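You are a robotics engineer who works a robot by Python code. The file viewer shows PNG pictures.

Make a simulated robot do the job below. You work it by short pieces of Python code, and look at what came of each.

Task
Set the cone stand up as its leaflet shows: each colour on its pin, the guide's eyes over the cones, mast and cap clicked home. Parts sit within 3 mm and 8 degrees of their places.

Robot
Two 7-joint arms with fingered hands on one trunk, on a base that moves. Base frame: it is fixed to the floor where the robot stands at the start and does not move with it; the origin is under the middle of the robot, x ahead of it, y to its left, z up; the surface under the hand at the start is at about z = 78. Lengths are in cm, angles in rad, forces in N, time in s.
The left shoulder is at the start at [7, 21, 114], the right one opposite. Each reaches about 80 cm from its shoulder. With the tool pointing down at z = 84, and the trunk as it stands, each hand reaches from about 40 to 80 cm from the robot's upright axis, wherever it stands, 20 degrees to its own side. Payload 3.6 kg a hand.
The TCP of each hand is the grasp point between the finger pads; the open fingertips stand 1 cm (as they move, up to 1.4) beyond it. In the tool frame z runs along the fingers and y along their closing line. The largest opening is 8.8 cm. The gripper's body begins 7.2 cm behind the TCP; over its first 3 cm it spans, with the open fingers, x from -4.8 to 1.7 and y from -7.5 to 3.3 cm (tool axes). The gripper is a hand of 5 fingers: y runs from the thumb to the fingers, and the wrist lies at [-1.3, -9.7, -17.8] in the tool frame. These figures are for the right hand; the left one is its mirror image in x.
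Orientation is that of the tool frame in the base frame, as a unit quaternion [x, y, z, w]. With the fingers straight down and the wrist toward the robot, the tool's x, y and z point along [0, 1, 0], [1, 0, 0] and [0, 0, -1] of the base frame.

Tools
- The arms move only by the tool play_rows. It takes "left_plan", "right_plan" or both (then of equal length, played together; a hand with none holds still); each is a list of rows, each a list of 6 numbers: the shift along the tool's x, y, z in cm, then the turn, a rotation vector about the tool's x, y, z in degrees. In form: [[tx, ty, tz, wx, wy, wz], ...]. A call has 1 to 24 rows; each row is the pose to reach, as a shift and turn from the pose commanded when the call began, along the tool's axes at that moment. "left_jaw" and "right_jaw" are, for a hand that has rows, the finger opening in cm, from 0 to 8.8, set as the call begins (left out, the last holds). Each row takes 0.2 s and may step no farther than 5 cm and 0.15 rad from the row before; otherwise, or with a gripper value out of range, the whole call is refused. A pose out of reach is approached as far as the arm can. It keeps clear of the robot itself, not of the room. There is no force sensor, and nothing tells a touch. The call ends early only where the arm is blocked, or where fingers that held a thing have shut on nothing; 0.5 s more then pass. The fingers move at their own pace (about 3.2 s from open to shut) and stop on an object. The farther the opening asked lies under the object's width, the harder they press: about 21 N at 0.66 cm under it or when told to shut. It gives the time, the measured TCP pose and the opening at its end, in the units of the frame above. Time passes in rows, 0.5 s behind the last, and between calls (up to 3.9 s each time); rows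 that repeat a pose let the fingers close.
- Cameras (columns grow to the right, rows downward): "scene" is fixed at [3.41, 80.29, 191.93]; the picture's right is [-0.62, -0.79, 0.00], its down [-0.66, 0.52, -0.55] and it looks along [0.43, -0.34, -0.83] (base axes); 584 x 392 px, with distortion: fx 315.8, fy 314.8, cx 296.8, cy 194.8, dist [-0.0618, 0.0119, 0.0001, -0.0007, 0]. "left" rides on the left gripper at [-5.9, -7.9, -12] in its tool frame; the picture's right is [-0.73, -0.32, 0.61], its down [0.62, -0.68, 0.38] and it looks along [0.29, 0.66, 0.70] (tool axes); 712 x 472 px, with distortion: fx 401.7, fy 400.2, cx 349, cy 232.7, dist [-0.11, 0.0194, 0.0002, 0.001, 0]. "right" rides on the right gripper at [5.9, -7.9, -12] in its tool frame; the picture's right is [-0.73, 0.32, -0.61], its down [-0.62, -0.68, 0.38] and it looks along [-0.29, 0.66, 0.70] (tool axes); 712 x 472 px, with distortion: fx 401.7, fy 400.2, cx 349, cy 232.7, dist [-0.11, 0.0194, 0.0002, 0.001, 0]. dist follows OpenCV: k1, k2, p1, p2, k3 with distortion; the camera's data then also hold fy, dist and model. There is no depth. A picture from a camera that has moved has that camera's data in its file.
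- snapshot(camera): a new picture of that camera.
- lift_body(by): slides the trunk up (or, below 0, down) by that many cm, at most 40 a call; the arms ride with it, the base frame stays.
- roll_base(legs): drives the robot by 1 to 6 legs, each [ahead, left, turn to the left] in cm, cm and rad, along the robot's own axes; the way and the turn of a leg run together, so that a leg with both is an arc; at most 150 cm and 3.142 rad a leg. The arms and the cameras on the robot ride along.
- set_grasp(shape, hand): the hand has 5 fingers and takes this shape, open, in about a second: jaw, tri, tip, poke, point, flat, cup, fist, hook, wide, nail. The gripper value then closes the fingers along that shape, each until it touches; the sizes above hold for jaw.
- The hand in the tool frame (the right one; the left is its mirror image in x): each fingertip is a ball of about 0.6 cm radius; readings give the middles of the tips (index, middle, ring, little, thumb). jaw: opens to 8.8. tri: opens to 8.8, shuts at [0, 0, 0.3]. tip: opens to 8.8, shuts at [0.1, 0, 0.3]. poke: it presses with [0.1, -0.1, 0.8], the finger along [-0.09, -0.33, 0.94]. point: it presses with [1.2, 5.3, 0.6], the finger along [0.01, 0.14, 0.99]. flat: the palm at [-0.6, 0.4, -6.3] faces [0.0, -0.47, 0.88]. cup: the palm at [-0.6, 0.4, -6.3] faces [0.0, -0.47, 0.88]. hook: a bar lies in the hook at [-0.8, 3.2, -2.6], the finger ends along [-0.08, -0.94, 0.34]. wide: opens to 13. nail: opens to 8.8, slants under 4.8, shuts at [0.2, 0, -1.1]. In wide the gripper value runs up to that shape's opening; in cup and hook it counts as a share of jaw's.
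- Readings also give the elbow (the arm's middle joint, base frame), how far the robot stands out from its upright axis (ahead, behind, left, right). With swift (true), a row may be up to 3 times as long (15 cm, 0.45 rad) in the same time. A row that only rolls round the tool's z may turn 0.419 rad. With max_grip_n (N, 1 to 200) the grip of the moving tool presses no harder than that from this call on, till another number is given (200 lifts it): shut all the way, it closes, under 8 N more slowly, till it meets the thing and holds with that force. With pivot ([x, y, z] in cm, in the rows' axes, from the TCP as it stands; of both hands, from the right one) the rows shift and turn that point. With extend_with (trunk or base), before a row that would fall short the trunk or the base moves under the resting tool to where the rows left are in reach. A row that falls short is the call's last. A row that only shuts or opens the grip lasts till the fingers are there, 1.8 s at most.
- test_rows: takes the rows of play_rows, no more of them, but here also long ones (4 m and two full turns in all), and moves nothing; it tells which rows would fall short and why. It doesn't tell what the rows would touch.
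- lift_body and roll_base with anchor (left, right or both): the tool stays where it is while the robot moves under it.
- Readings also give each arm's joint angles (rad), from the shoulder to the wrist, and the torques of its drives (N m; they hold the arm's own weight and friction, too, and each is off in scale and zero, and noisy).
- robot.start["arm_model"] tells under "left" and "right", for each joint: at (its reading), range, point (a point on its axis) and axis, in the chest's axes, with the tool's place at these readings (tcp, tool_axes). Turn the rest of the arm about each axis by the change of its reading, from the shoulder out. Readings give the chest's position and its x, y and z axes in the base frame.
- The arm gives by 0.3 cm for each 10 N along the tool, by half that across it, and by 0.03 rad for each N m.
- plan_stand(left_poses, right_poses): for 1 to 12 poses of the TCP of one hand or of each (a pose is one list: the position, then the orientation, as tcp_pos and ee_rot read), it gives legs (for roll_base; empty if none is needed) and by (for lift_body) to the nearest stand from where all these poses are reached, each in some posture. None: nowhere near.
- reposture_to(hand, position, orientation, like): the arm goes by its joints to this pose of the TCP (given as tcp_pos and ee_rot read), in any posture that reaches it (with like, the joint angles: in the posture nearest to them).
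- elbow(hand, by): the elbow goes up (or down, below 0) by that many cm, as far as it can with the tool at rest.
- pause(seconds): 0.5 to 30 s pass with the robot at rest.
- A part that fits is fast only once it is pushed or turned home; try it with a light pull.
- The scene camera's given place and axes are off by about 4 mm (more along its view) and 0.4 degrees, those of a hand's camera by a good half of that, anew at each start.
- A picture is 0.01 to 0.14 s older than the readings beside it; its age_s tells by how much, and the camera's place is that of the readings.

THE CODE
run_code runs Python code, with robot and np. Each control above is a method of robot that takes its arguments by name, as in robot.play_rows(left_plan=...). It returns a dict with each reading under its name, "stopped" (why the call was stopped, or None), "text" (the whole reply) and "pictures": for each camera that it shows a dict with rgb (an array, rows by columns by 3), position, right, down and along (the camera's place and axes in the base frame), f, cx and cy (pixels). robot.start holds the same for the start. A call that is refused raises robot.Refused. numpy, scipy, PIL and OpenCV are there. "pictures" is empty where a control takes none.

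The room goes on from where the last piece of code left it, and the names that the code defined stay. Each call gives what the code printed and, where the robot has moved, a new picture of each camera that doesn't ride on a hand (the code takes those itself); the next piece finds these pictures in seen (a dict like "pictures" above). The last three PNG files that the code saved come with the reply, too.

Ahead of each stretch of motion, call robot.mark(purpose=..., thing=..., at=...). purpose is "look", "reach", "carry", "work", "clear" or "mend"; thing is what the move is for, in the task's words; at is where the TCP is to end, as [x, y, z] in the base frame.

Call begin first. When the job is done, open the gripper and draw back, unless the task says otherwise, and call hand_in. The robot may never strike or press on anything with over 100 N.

Request:
begin()

```text
The code runs in /workdir/runs/start0.
clock: 0.0
left_tcp_pos: [37.6, 43.88, 109.33]
left_ee_rot: [0.707, 0.707, -0.001, -0.001]
left_opening: 8.78
left_shape: jaw
left_fingertips: [[-0.47, 4.9, 0.25], [0.9, 5.04, 0.24], [2.3, 5.07, 0.02], [3.57, 4.8, -1.65], [0.0, -5.0, 0.16]]
left_joint angles: [0.817, 2.08, -0.618, 2.119, 1.841, -0.977, 0.26]
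left_joint torques: [2.15, 7.77, 5.32, -1.56, -0.07, 0.37, -0.05]
left_elbow: [-1.12, 48.49, 125.18]
right_tcp_pos: [46.74, 7.75, 108.54]
right_ee_rot: [0.708, 0.707, 0.001, 0.0]
right_opening: 8.76
right_shape: jaw
right_fingertips: [[0.48, 4.89, 0.21], [-0.91, 4.95, 0.24], [-2.33, 4.94, 0.06], [-3.58, 4.74, -1.61], [0.02, -4.98, 0.11]]
right_joint angles: [2.133, 0.141, -1.74, 1.773, 1.45, -1.41, 1.649]
right_joint torques: [11.31, 1.6, 5.06, -2.96, -0.54, -0.03, 0.04]
right_elbow: [33.37, -22.43, 130.15]
trunk travel left (down, up): [-67.6, 26.4]
robot x, y, heading: [0.28, -0.09, 0.001]
stands out: [53.2, 26.7, 55.7, 27.9]
chest position: [0.22, 0.17, 114.02]
chest axes: [[1.0, 0.0, -0.0018], [0.0, 1.0, -0.0017], [0.0018, 0.0017, 1.0]]
at 0 s; pictures: scene
```

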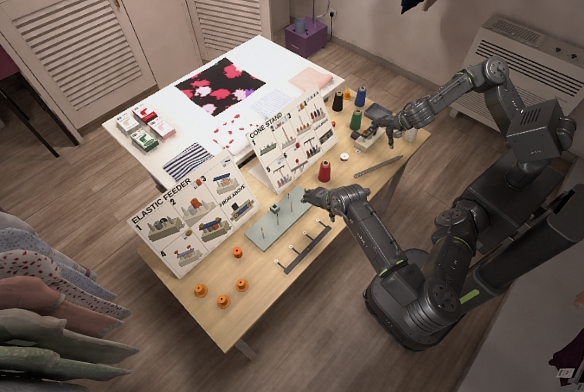

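```python
from PIL import Image
import cv2, os
print(robot.start.keys())
print(robot.start['arm_model'])
P={}
for c in ['scene','left','right']:
    r=robot.snapshot(camera=c)
    P[c]=r['pictures'][c]
    print(c,{k:v for k,v in P[c].items() if k!='rgb'})
Image.fromarray(P['scene']['rgb']).crop((110,60,450,340)).resize((1360,1120),Image.LANCZOS).save('s.png')
Image.fromarray(P['left']['rgb']).resize((1424,944),Image.LANCZOS).save('l.png')
Image.fromarray(P['right']['rgb']).resize((1424,944),Image.LANCZOS).save('r.png')
```

```text
dict_keys(['stopped', 'text', 'clock', 'left_tcp_pos', 'left_ee_rot', 'left_opening', 'left_shape', 'left_fingertips', 'left_joint angles', 'left_joint torques', 'left_elbow', 'right_tcp_pos', 'right_ee_rot', 'right_opening', 'right_shape', 'right_fingertips', 'right_joint angles', 'right_joint torques', 'right_elbow', 'trunk travel left (down, up)', 'robot x, y, heading', 'stands out', 'chest position', 'chest axes', 'pictures', 'arm_model'])
{'left': {'at': [0.81664, 2.08061, -0.61854, 2.11918, 1.8415, -0.97826, 0.2604], 'range': [[-1.15192, 2.96706], [-0.40143, 2.56563], [-2.56563, 2.56563], [0.03491, 2.51327], [-2.86234, 2.86234], [-1.41372, 1.41372], [-3.00197, 3.00197]], 'point': [[6.79, 14.04, 0.05], [6.79, 20.83, 0.06], [3.51, 28.86, 3.15], [-1.44, 48.41, 11.06], [8.18, 49.02, 12.63], [27.51, 44.79, 13.39], [30.83, 44.8, 9.01]], 'axis': [[0.0, -1.0, -0.0017], [0.6833, -0.0013, 0.7301], [0.3563, -0.8723, -0.3349], [0.123, 0.3991, -0.9086], [-0.9762, 0.2136, -0.0383], [-0.2051, -0.9659, -0.1578], [-0.6038, -0.002, 0.7971]], 'slides': [False, False, False, False, False, False, False], 'tcp': [37.24, 43.57, -4.37], 'tool_axes': [[-0.0001, 1.0, 0.0024], [1.0, 0.0001, 0.0026], [0.0025, 0.0024, -1.0]]}, 'right': {'at': [2.13244, 0.14207, -1.7394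, 1.77273, 1.45019, -1.41058, 1.64986], 'range': [[-1.15192, 2.96706], [-0.40143, 2.56563], [-2.56563, 2.56563], [0.03491, 2.51327], [-2.86234, 2.86234], [-1.41372, 1.41372], [-3.00197, 3.00197]], 'point': [[6.79, -14.43, 0.0], [6.79, -21.23, -0.01], [14.49, -22.54, 4.85], [33.07, -22.76, 16.01], [35.91, -13.42, 15.9], [36.61, 6.08, 12.52], [39.93, 6.1, 8.14]], 'axis': [[0.0, -1.0, -0.0017], [0.5342, 0.0015, -0.8454], [0.8368, -0.1425, 0.5286], [-0.5065, 0.1647, 0.8463], [0.0356, 0.9847, -0.1703], [0.7943, 0.0756, 0.6028], [0.6044, 0.0023, -0.7967]], 'slides': [False, False, False, False, False, False, False], 'tcp': [46.36, 7.4, -5.22], 'tool_axes': [[0.0014, 1.0, 0.0039], [1.0, -0.0014, 0.0032], [0.0032, 0.0039, -1.0]]}}
scene {'position': array([  3.41,  80.29, 191.93]), 'right': array([-0.6185, -0.7858,  0.    ]), 'down': array([-0.6559,  0.5163, -0.5506]), 'along': array([ 0.4327, -0.3406, -0.8348]), 'f': 315.8, 'cx': 296.8, 'cy': 194.8, 'fy': 314.8, 'dist': array([-0.0618,  0.0119,  0.0001, -0.0007,  0.    ]), 'model': 'radial', 'age_s': 0.07}
left {'position': array([ 29.78,  38.01, 121.44]), 'right': array([-0.3242, -0.7263, -0.6063]), 'down': array([-0.6822,  0.6234, -0.382 ]), 'along': array([ 0.6554,  0.2897, -0.6976]), 'f': 401.7, 'cx': 349.0, 'cy': 232.7, 'fy': 400.2, 'dist': array([-0.11  ,  0.0194,  0.0002,  0.001 ,  0.    ]), 'model': 'radial', 'age_s': 0.047}
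right {'position': array([ 38.61,  13.84, 120.63]), 'right': array([ 0.3214, -0.7265,  0.6073]), 'down': array([-0.6824, -0.6223, -0.3834]), 'along': array([ 0.6565, -0.2913, -0.6958]), 'f': 401.7, 'cx': 349.0, 'cy': 232.7, 'fy': 400.2, 'dist': array([-0.11  ,  0.0194,  0.0002,  0.001 ,  0.    ]), 'model': 'radial', 'age_s': 0.029}
at 0 s; pictures: s.png, l.png, r.png
```

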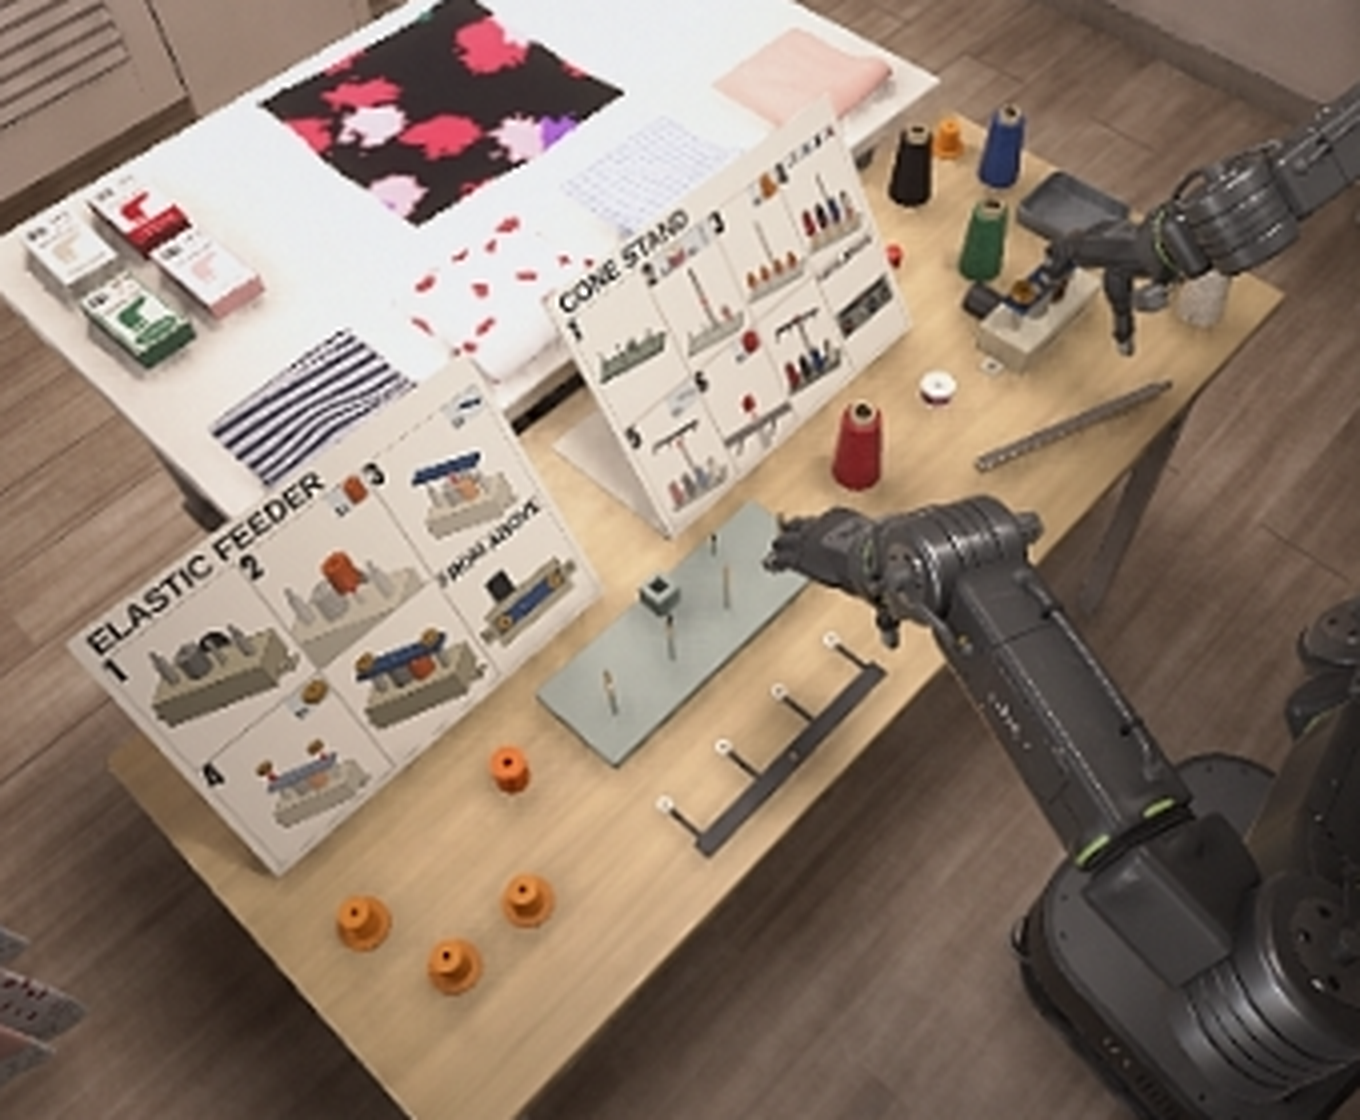

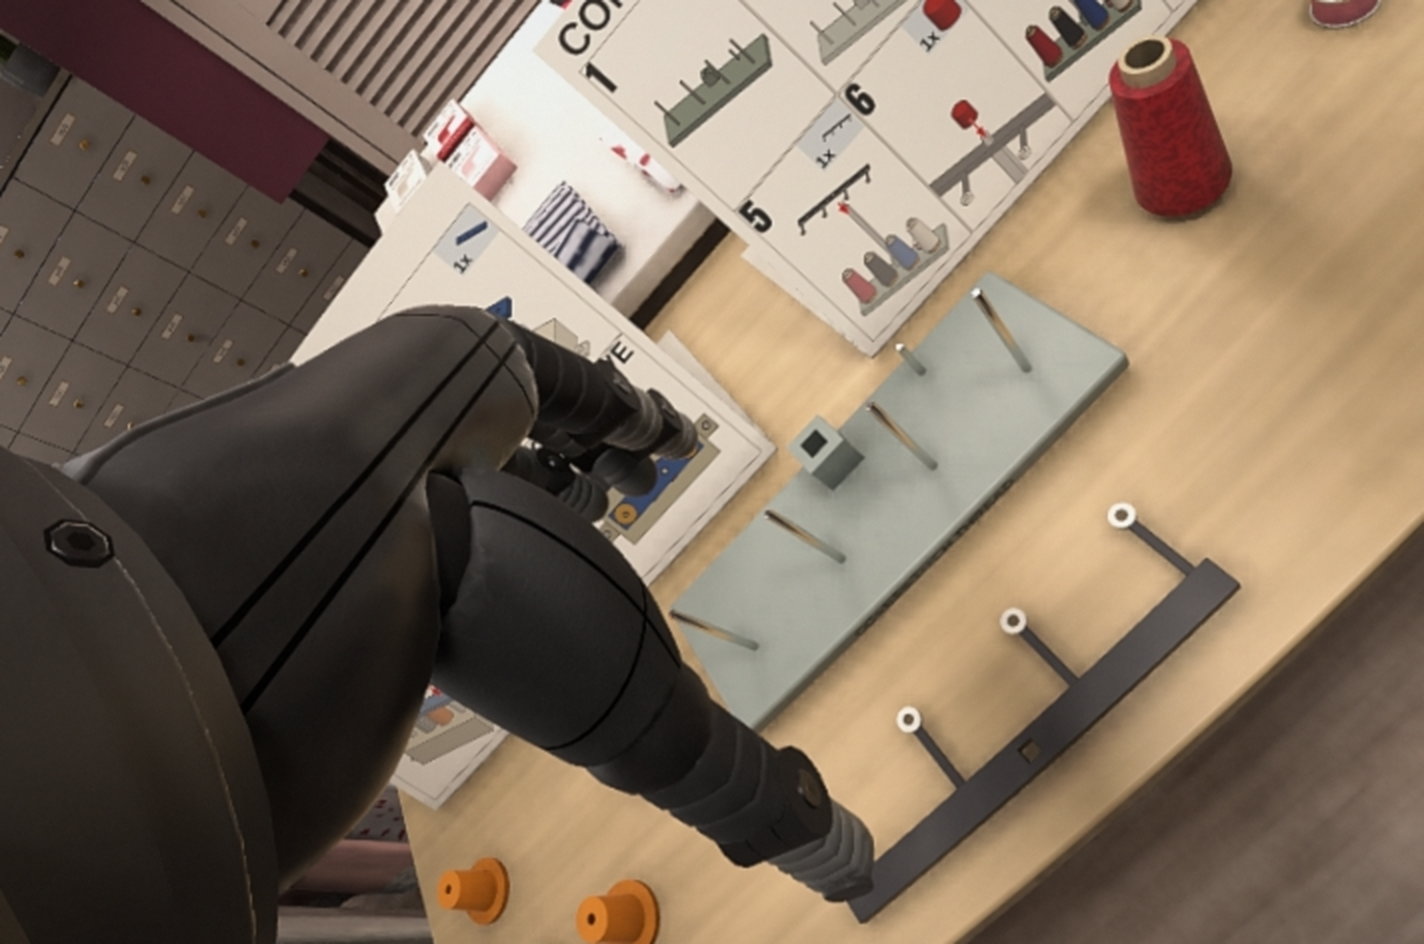

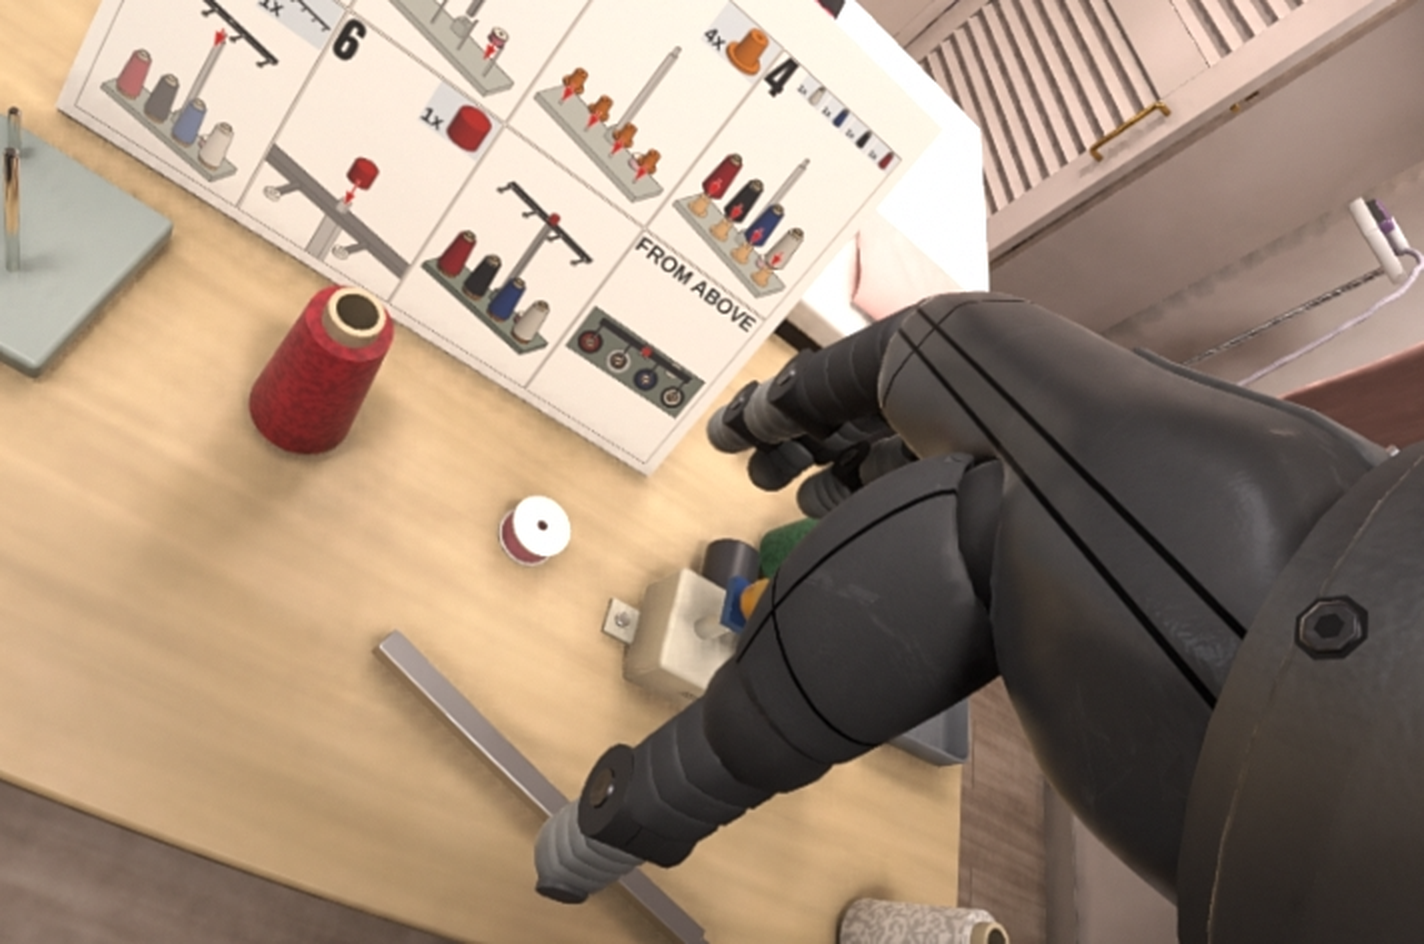

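```python
def crop(p,box,s,name):
    im=Image.fromarray(p['rgb'] if isinstance(p,dict) else p).crop(box)
    im=im.resize((int(im.width*s),int(im.height*s)),Image.BICUBIC); im.save(name)
def avg(cam,n=8):
    ims=[];
    for i in range(n):
        p=robot.snapshot(camera=cam)['pictures'][cam]; ims.append(p['rgb'].astype(float))
    p=dict(p); p['rgb']=np.clip(np.mean(ims,0),0,255).astype(np.uint8); return p
for c in P: P[c]=avg(c,6)
print(robot.snapshot(camera='scene')['text'])
crop(P['right'],(180,0,470,240),5,'a.png')
crop(P['scene'],(235,75,350,205),10,'b.png')
crop(P['left'],(260,0,620,190),4,'c.png')
```

```text
taken
at 0 s; pictures: a.png, b.png, c.png
```

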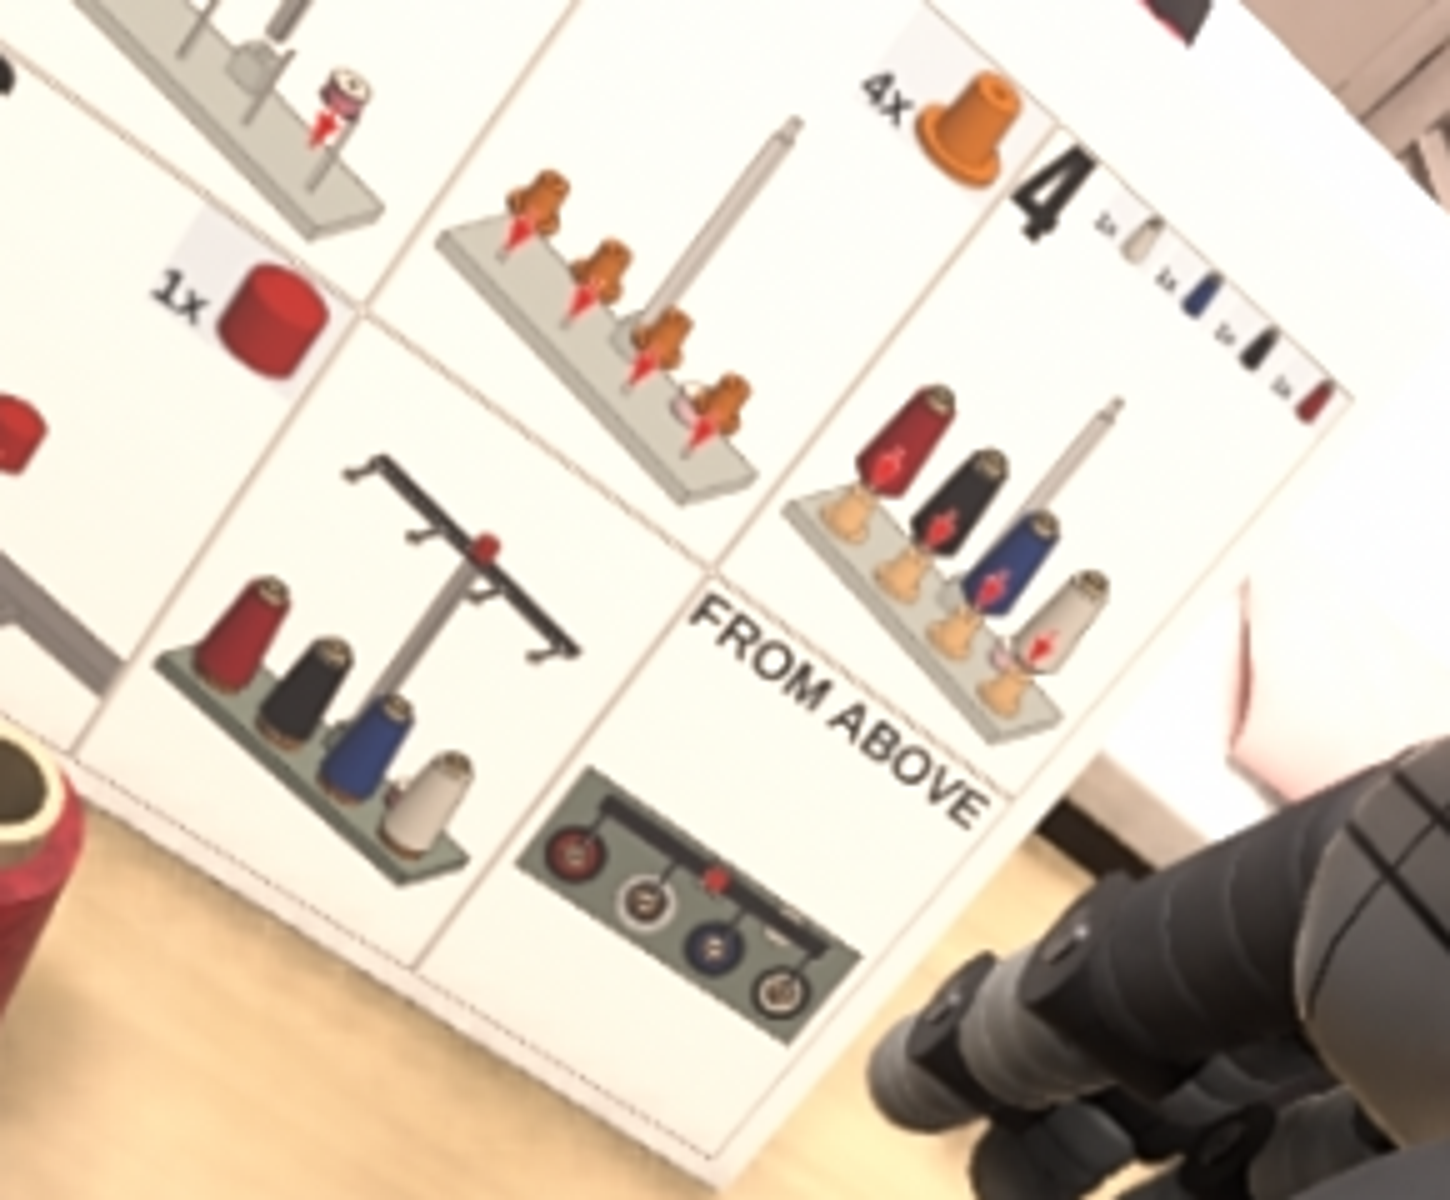

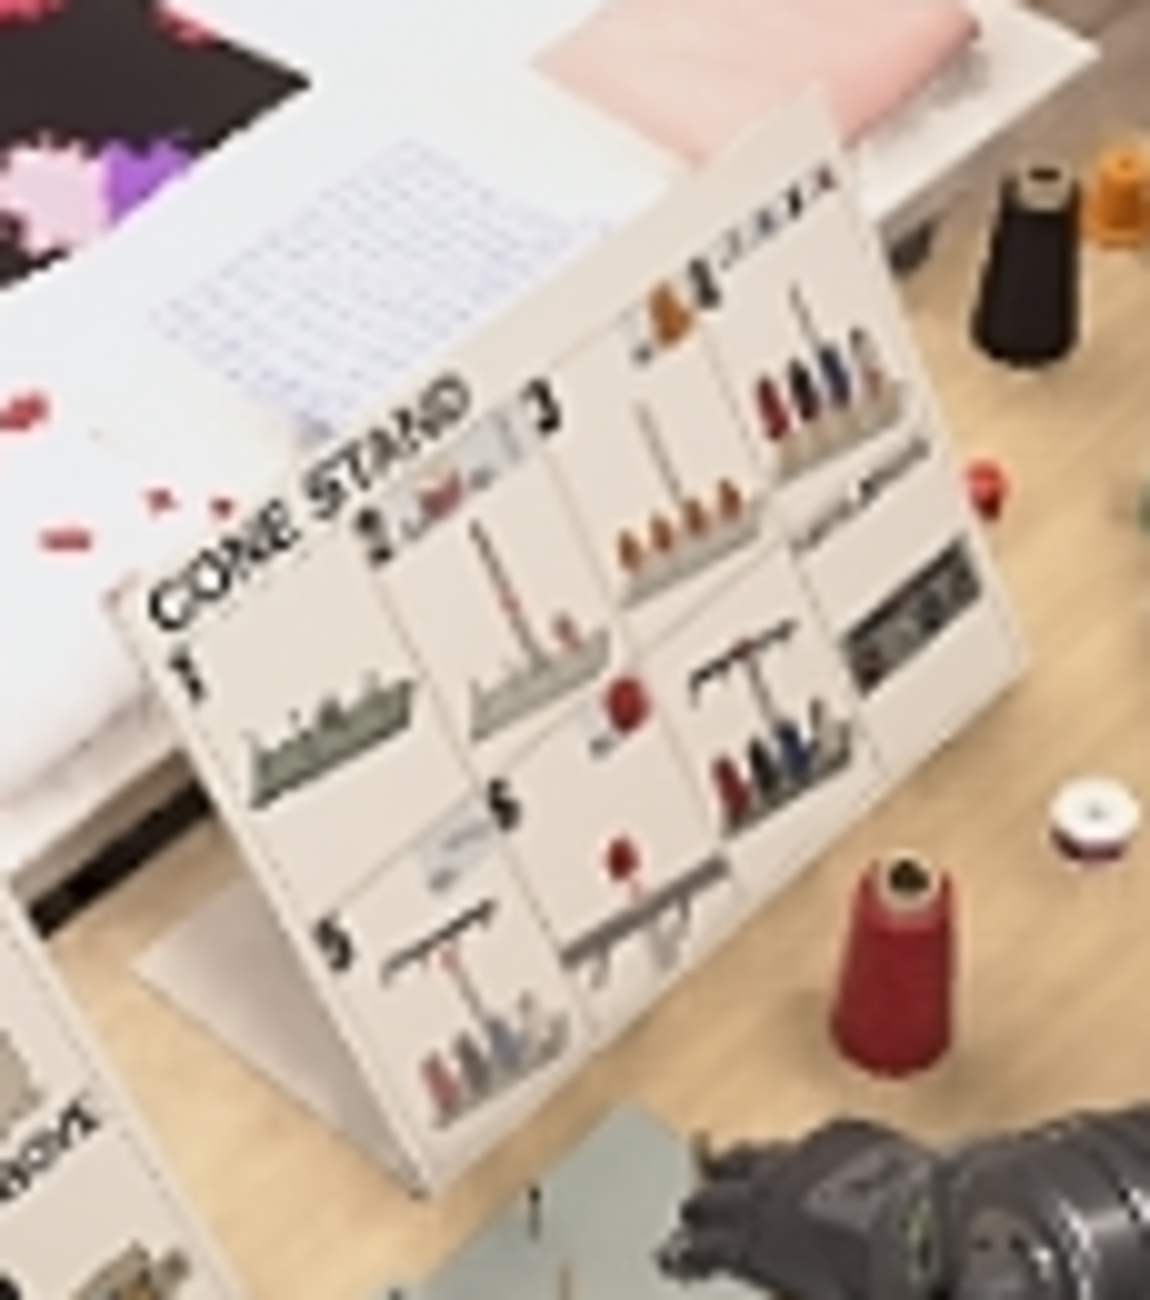

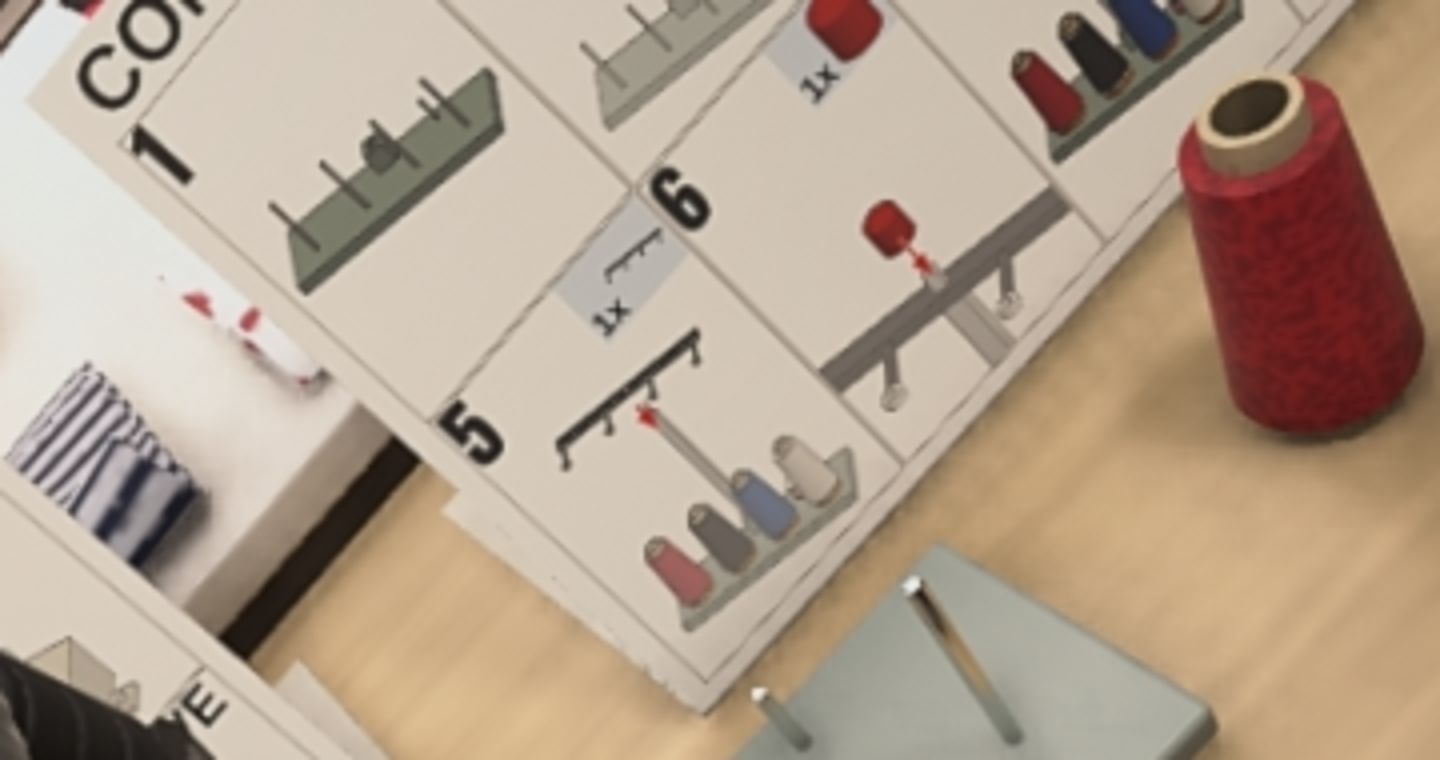

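```python
from scipy.spatial.transform import Rotation as Rot
from PIL import ImageDraw
def KD(p):
    return np.array([[p['f'],0,p['cx']],[0,p['fy'],p['cy']],[0,0,1.]]), np.array(p['dist'],float)
def RC(p):
    R=np.array([p['right'],p['down'],p['along']],float).T
    u,s,vt=np.linalg.svd(R); return u@vt
def ray(p,uv):
    K,D=KD(p)
    n=cv2.undistortPointsIter(np.array([[uv]],float),K,D,None,None,(3,50,1e-9))[0,0]
    d=RC(p)@np.array([n[0],n[1],1.]); return np.array(p['position'],float), d/np.linalg.norm(d)
def onz(p,uv,z):
    o,d=ray(p,uv); return o+d*(z-o[2])/d[2]
def proj(p,X):
    X=np.atleast_2d(np.array(X,float)); K,D=KD(p)
    Xc=(X-p['position'])@RC(p)
    return cv2.projectPoints(Xc,np.zeros(3),np.zeros(3),K,D)[0][:,0].squeeze()
def tri(*obs):
    A=np.zeros((3,3));b=np.zeros(3);rs=[]
    for p,uv in obs:
        o,d=ray(p,uv);M=np.eye(3)-np.outer(d,d);A+=M;b+=M@o;rs.append((o,M))
    X=np.linalg.solve(A,b); return X,[round(float(np.linalg.norm(M@(X-o))),2) for o,M in rs]
def gcrop(p,box,s,name,step=10,pts=None,lines=None,gamma=1):
    a=p['rgb']
    if gamma!=1: a=(255*(a/255.)**gamma).astype(np.uint8)
    im=Image.fromarray(a).crop(box)
    im=im.resize((int(im.width*s),int(im.height*s)),Image.BICUBIC)
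    d=ImageDraw.Draw(im)
    T=lambda u,v:((u-box[0]+.5)*s,(v-box[1]+.5)*s)
    for u in range((box[0]//step+1)*step,box[2],step):
        x=T(u,0)[0]; d.line([x,0,x,8],fill=(0,255,255)); d.text((x+2,8),str(u),fill=(0,255,255))
        for v in range((box[1]//step+1)*step,box[3],step):
            y=T(0,v)[1]; d.rectangle([x-.5,y-.5,x+.5,y+.5],fill=(0,255,255))
    for v in range((box[1]//step+1)*step,box[3],step):
        y=T(0,v)[1]; d.line([0,y,8,y],fill=(0,255,255)); d.text((10,y-5),str(v),fill=(0,255,255))
    if pts is not None:
        for u,v in np.atleast_2d(pts):
            x,y=T(u,v); d.line([x-5,y,x+5,y],fill=(0,255,0)); d.line([x,y-5,x,y+5],fill=(0,255,0))
    if lines is not None:
        for L in lines:
            d.line([T(u,v) for u,v in L],fill=(0,255,0))
    im.save(name); return im
np.set_printoptions(precision=2,suppress=True)
S,L0,R0=P['scene'],P['left'],P['right']
gcrop(S,(310,75,440,190),10,'a.png')
gcrop(S,(180,175,340,320),8,'b.png')
gcrop(L0,(320,120,640,472),4,'c.png',20)
```

```text
at 0 s; pictures: a.png, b.png, c.png
```

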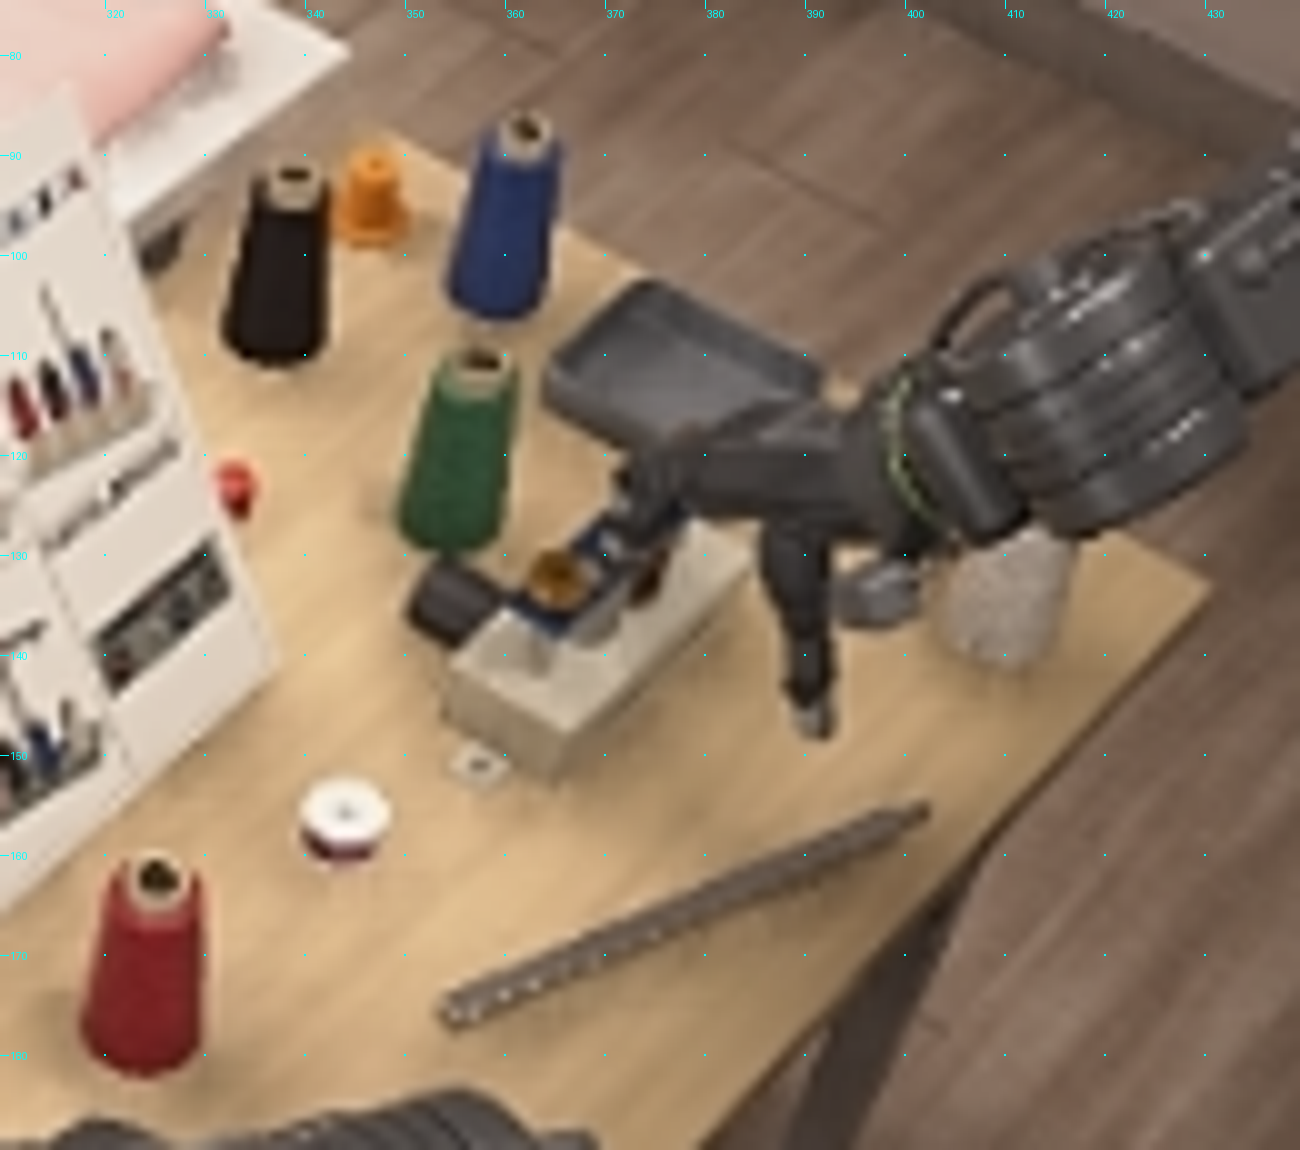

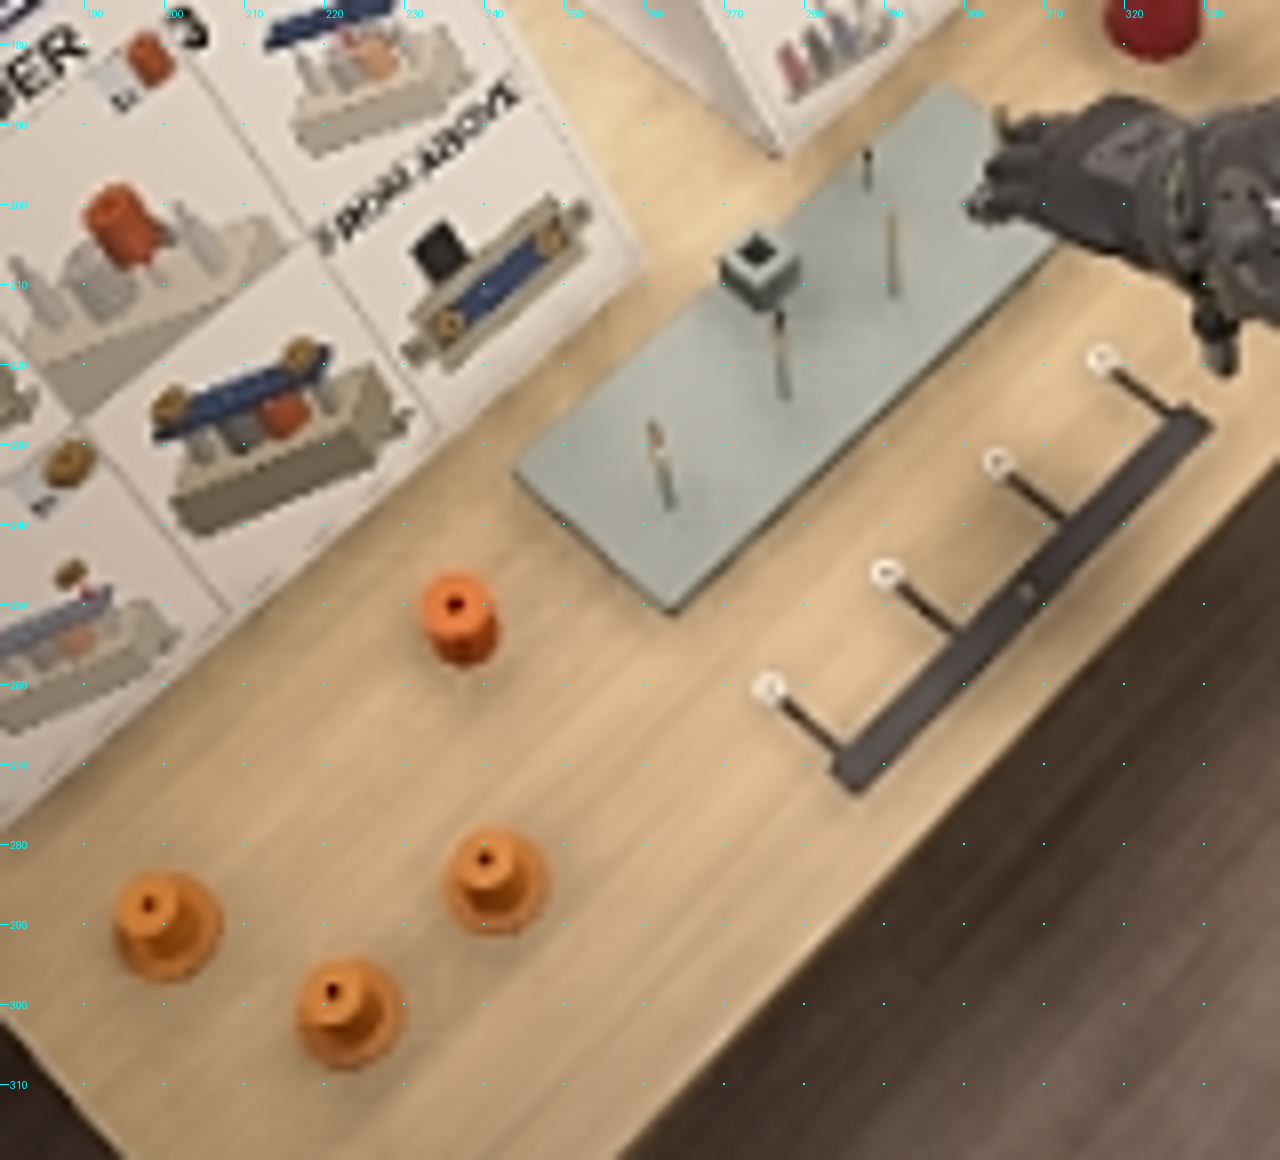

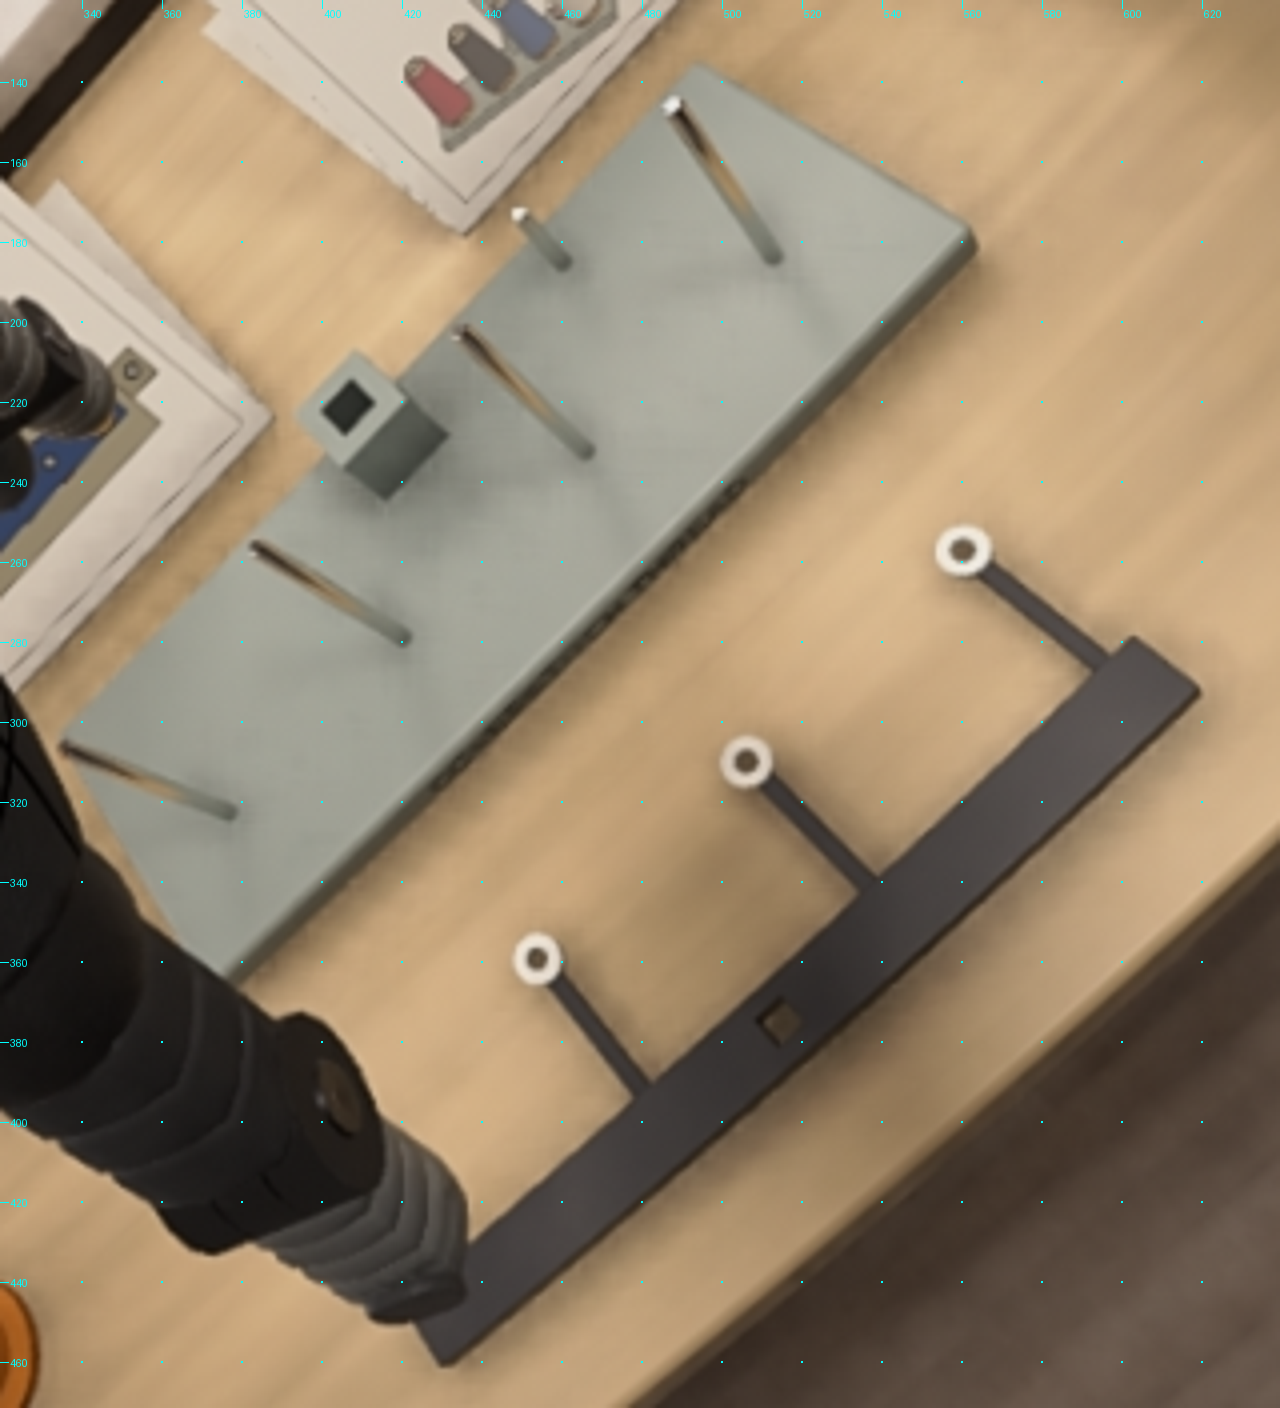

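```python
def cv(box,s): return lambda x,y:(x/s+box[0]-.5,y/s+box[1]-.5)
a=cv((310,75),10); b=cv((180,175),8); c=cv((320,120),4)
h=lambda x,y:(x/2-.5,y/2-.5)
T={
'sock':[(S,b(757,250)),(L0,c(348,406))],
'pin1top':[(S,b(653,425)),(L0,c(64,745))],
'pin1bot':[(S,b(671,507)),(L0,c(230,813))],
'pin2top':[(S,b(778,316)),(L0,c(253,546))],
'pin2bot':[(S,b(786,398)),(L0,c(405,638))],
'pin3top':[(S,b(891,210)),(L0,c(459,332))],
'pin3bot':[(S,b(895,294)),(L0,c(588,452))],
'pin4top':[(R0,h(12,152)),(L0,c(672,104))],
'pin4bot':[(R0,h(13,267)),(L0,c(774,259))],
'bpintop':[(S,b(867,150)),(L0,c(519,213)),(R0,h(14,111))],
'bpinbot':[(S,b(868,189)),(L0,c(565,265))],
'eye4':[(S,b(1102,358)),(L0,c(963,550))],
'eye3':[(S,b(997,463)),(L0,c(746,761))],
'eye2':[(S,b(886,573)),(L0,c(537,959))],
'ghole':[(S,b(1027,591)),(L0,c(779,1022))],
'gcorner':[(S,b(1213,426)),(L0,c(1200,691))],
'gcorner2':[(S,b(857,793)),(L0,c(444,1366))],
'redtop':[(S,a(157,877)),(L0,h(1147,53)),(R0,h(357,311))],
'bobtop':[(S,a(345,812)),(R0,h(542,525))],
'ad1':[(S,b(149,905)),(L0,h(448,889))],
'ad3':[(S,b(485,859)),(L0,h(591,918))],
'ad2':[(S,b(333,991)),(L0,h(591,918))],
'mastend':[(S,a(447,1010)),(R0,h(387,640))],
'screw':[(S,a(479,765)),(R0,h(622,620))],
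'leafL':[(S,b(781,158)),(L0,c(464,235)),(R0,h(57,108))],
'leafR':[(S,a(279,668)),(R0,h(648,476))],
'basecorner':[(L0,c(968,230)),(R0,h(33,366))],
'basecorner2':[(L0,c(697,63)),(R0,h(170,222)),(S,b(945,82))],
}
for k,v in T.items(): print(k,*tri(*v))
for k,uv,z in [('black',a(294,176),87.5),('blue',a(526,130),87.5),('green',a(482,360),87.5),('ad4',a(375,163),82),('cap',a(235,477),80),('white',a(995,625),78.5),('masttip',a(928,808),79),('roller',b(455,604),82)]:
    print(k,onz(S,uv,z))
print(onz(R0,h(992,937),87.5))
gcrop(R0,(170,220,400,472),5,'a.png',20)
```

```text
sock [61.35 46.34 82.79] [0.12, 0.12]
pin1top [54.04 57.23 87.93] [0.02, 0.02]
pin1bot [53.9  57.25 79.59] [0.09, 0.09]
pin2top [54.95 49.37 88.41] [0.04, 0.04]
pin2bot [55.07 49.34 79.88] [0.01, 0.01]
pin3top [56.25 41.61 88.41] [0.06, 0.06]
pin3bot [56.22 41.52 80.24] [0.09, 0.09]
pin4top [57.93 33.79 87.81] [0.06, 0.06]
pin4bot [57.93 33.83 79.34] [0.05, 0.05]
bpintop [62.57 38.46 83.1 ] [0.17, 0.16, 0.11]
bpinbot [62.38 38.59 79.94] [0.05, 0.05]
eye4 [47.02 35.45 79.96] [0.02, 0.02]
eye3 [46.01 43.11 79.27] [0.07, 0.07]
eye2 [44.89 50.93 78.82] [0.08, 0.08]
ghole [40.02 46.17 78.79] [0.16, 0.16]
gcorner [40.86 33.49 79.63] [0.13, 0.13]
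gcorner2 [37.09 58.68 78.45] [0.11, 0.11]
redtop [62.   19.17 89.08] [0.35, 0.25, 0.12]
bobtop [64.34  4.65 80.93] [0.14, 0.14]
ad1 [51.39 87.08 81.38] [0.11, 0.11]
ad3 [44.01 74.14 81.45] [0.14, 0.14]
ad2 [47.04 82.77 71.77] [0.57, 0.57]
mastend [53.67  8.27 80.03] [0.07, 0.07]
screw [63.12 -3.03 79.86] [0.18, 0.18]
leafL [67.52 40.56 78.37] [0.2, 0.1, 0.11]
leafR [74.22 -0.5  78.86] [0.1, 0.1]
basecorner [54.66 29.47 79.25] [0.08, 0.08]
basecorner2 [65.41 31.15 79.78] [0.18, 0.08, 0.13]
black [ 93.7  -18.12  87.5 ]
blue [ 89.08 -30.2   87.5 ]
green [ 77.88 -15.96  87.5 ]
ad4 [ 96.59 -27.51  82.  ]
cap [84.66 -6.86 80.  ]
white [ 54.86 -30.96  78.5 ]
masttip [ 48.76 -18.71  79.  ]
roller [54.85 68.63 82.  ]
[ 55.49 -31.4   87.5 ]
at 0 s; pictures: a.png
```

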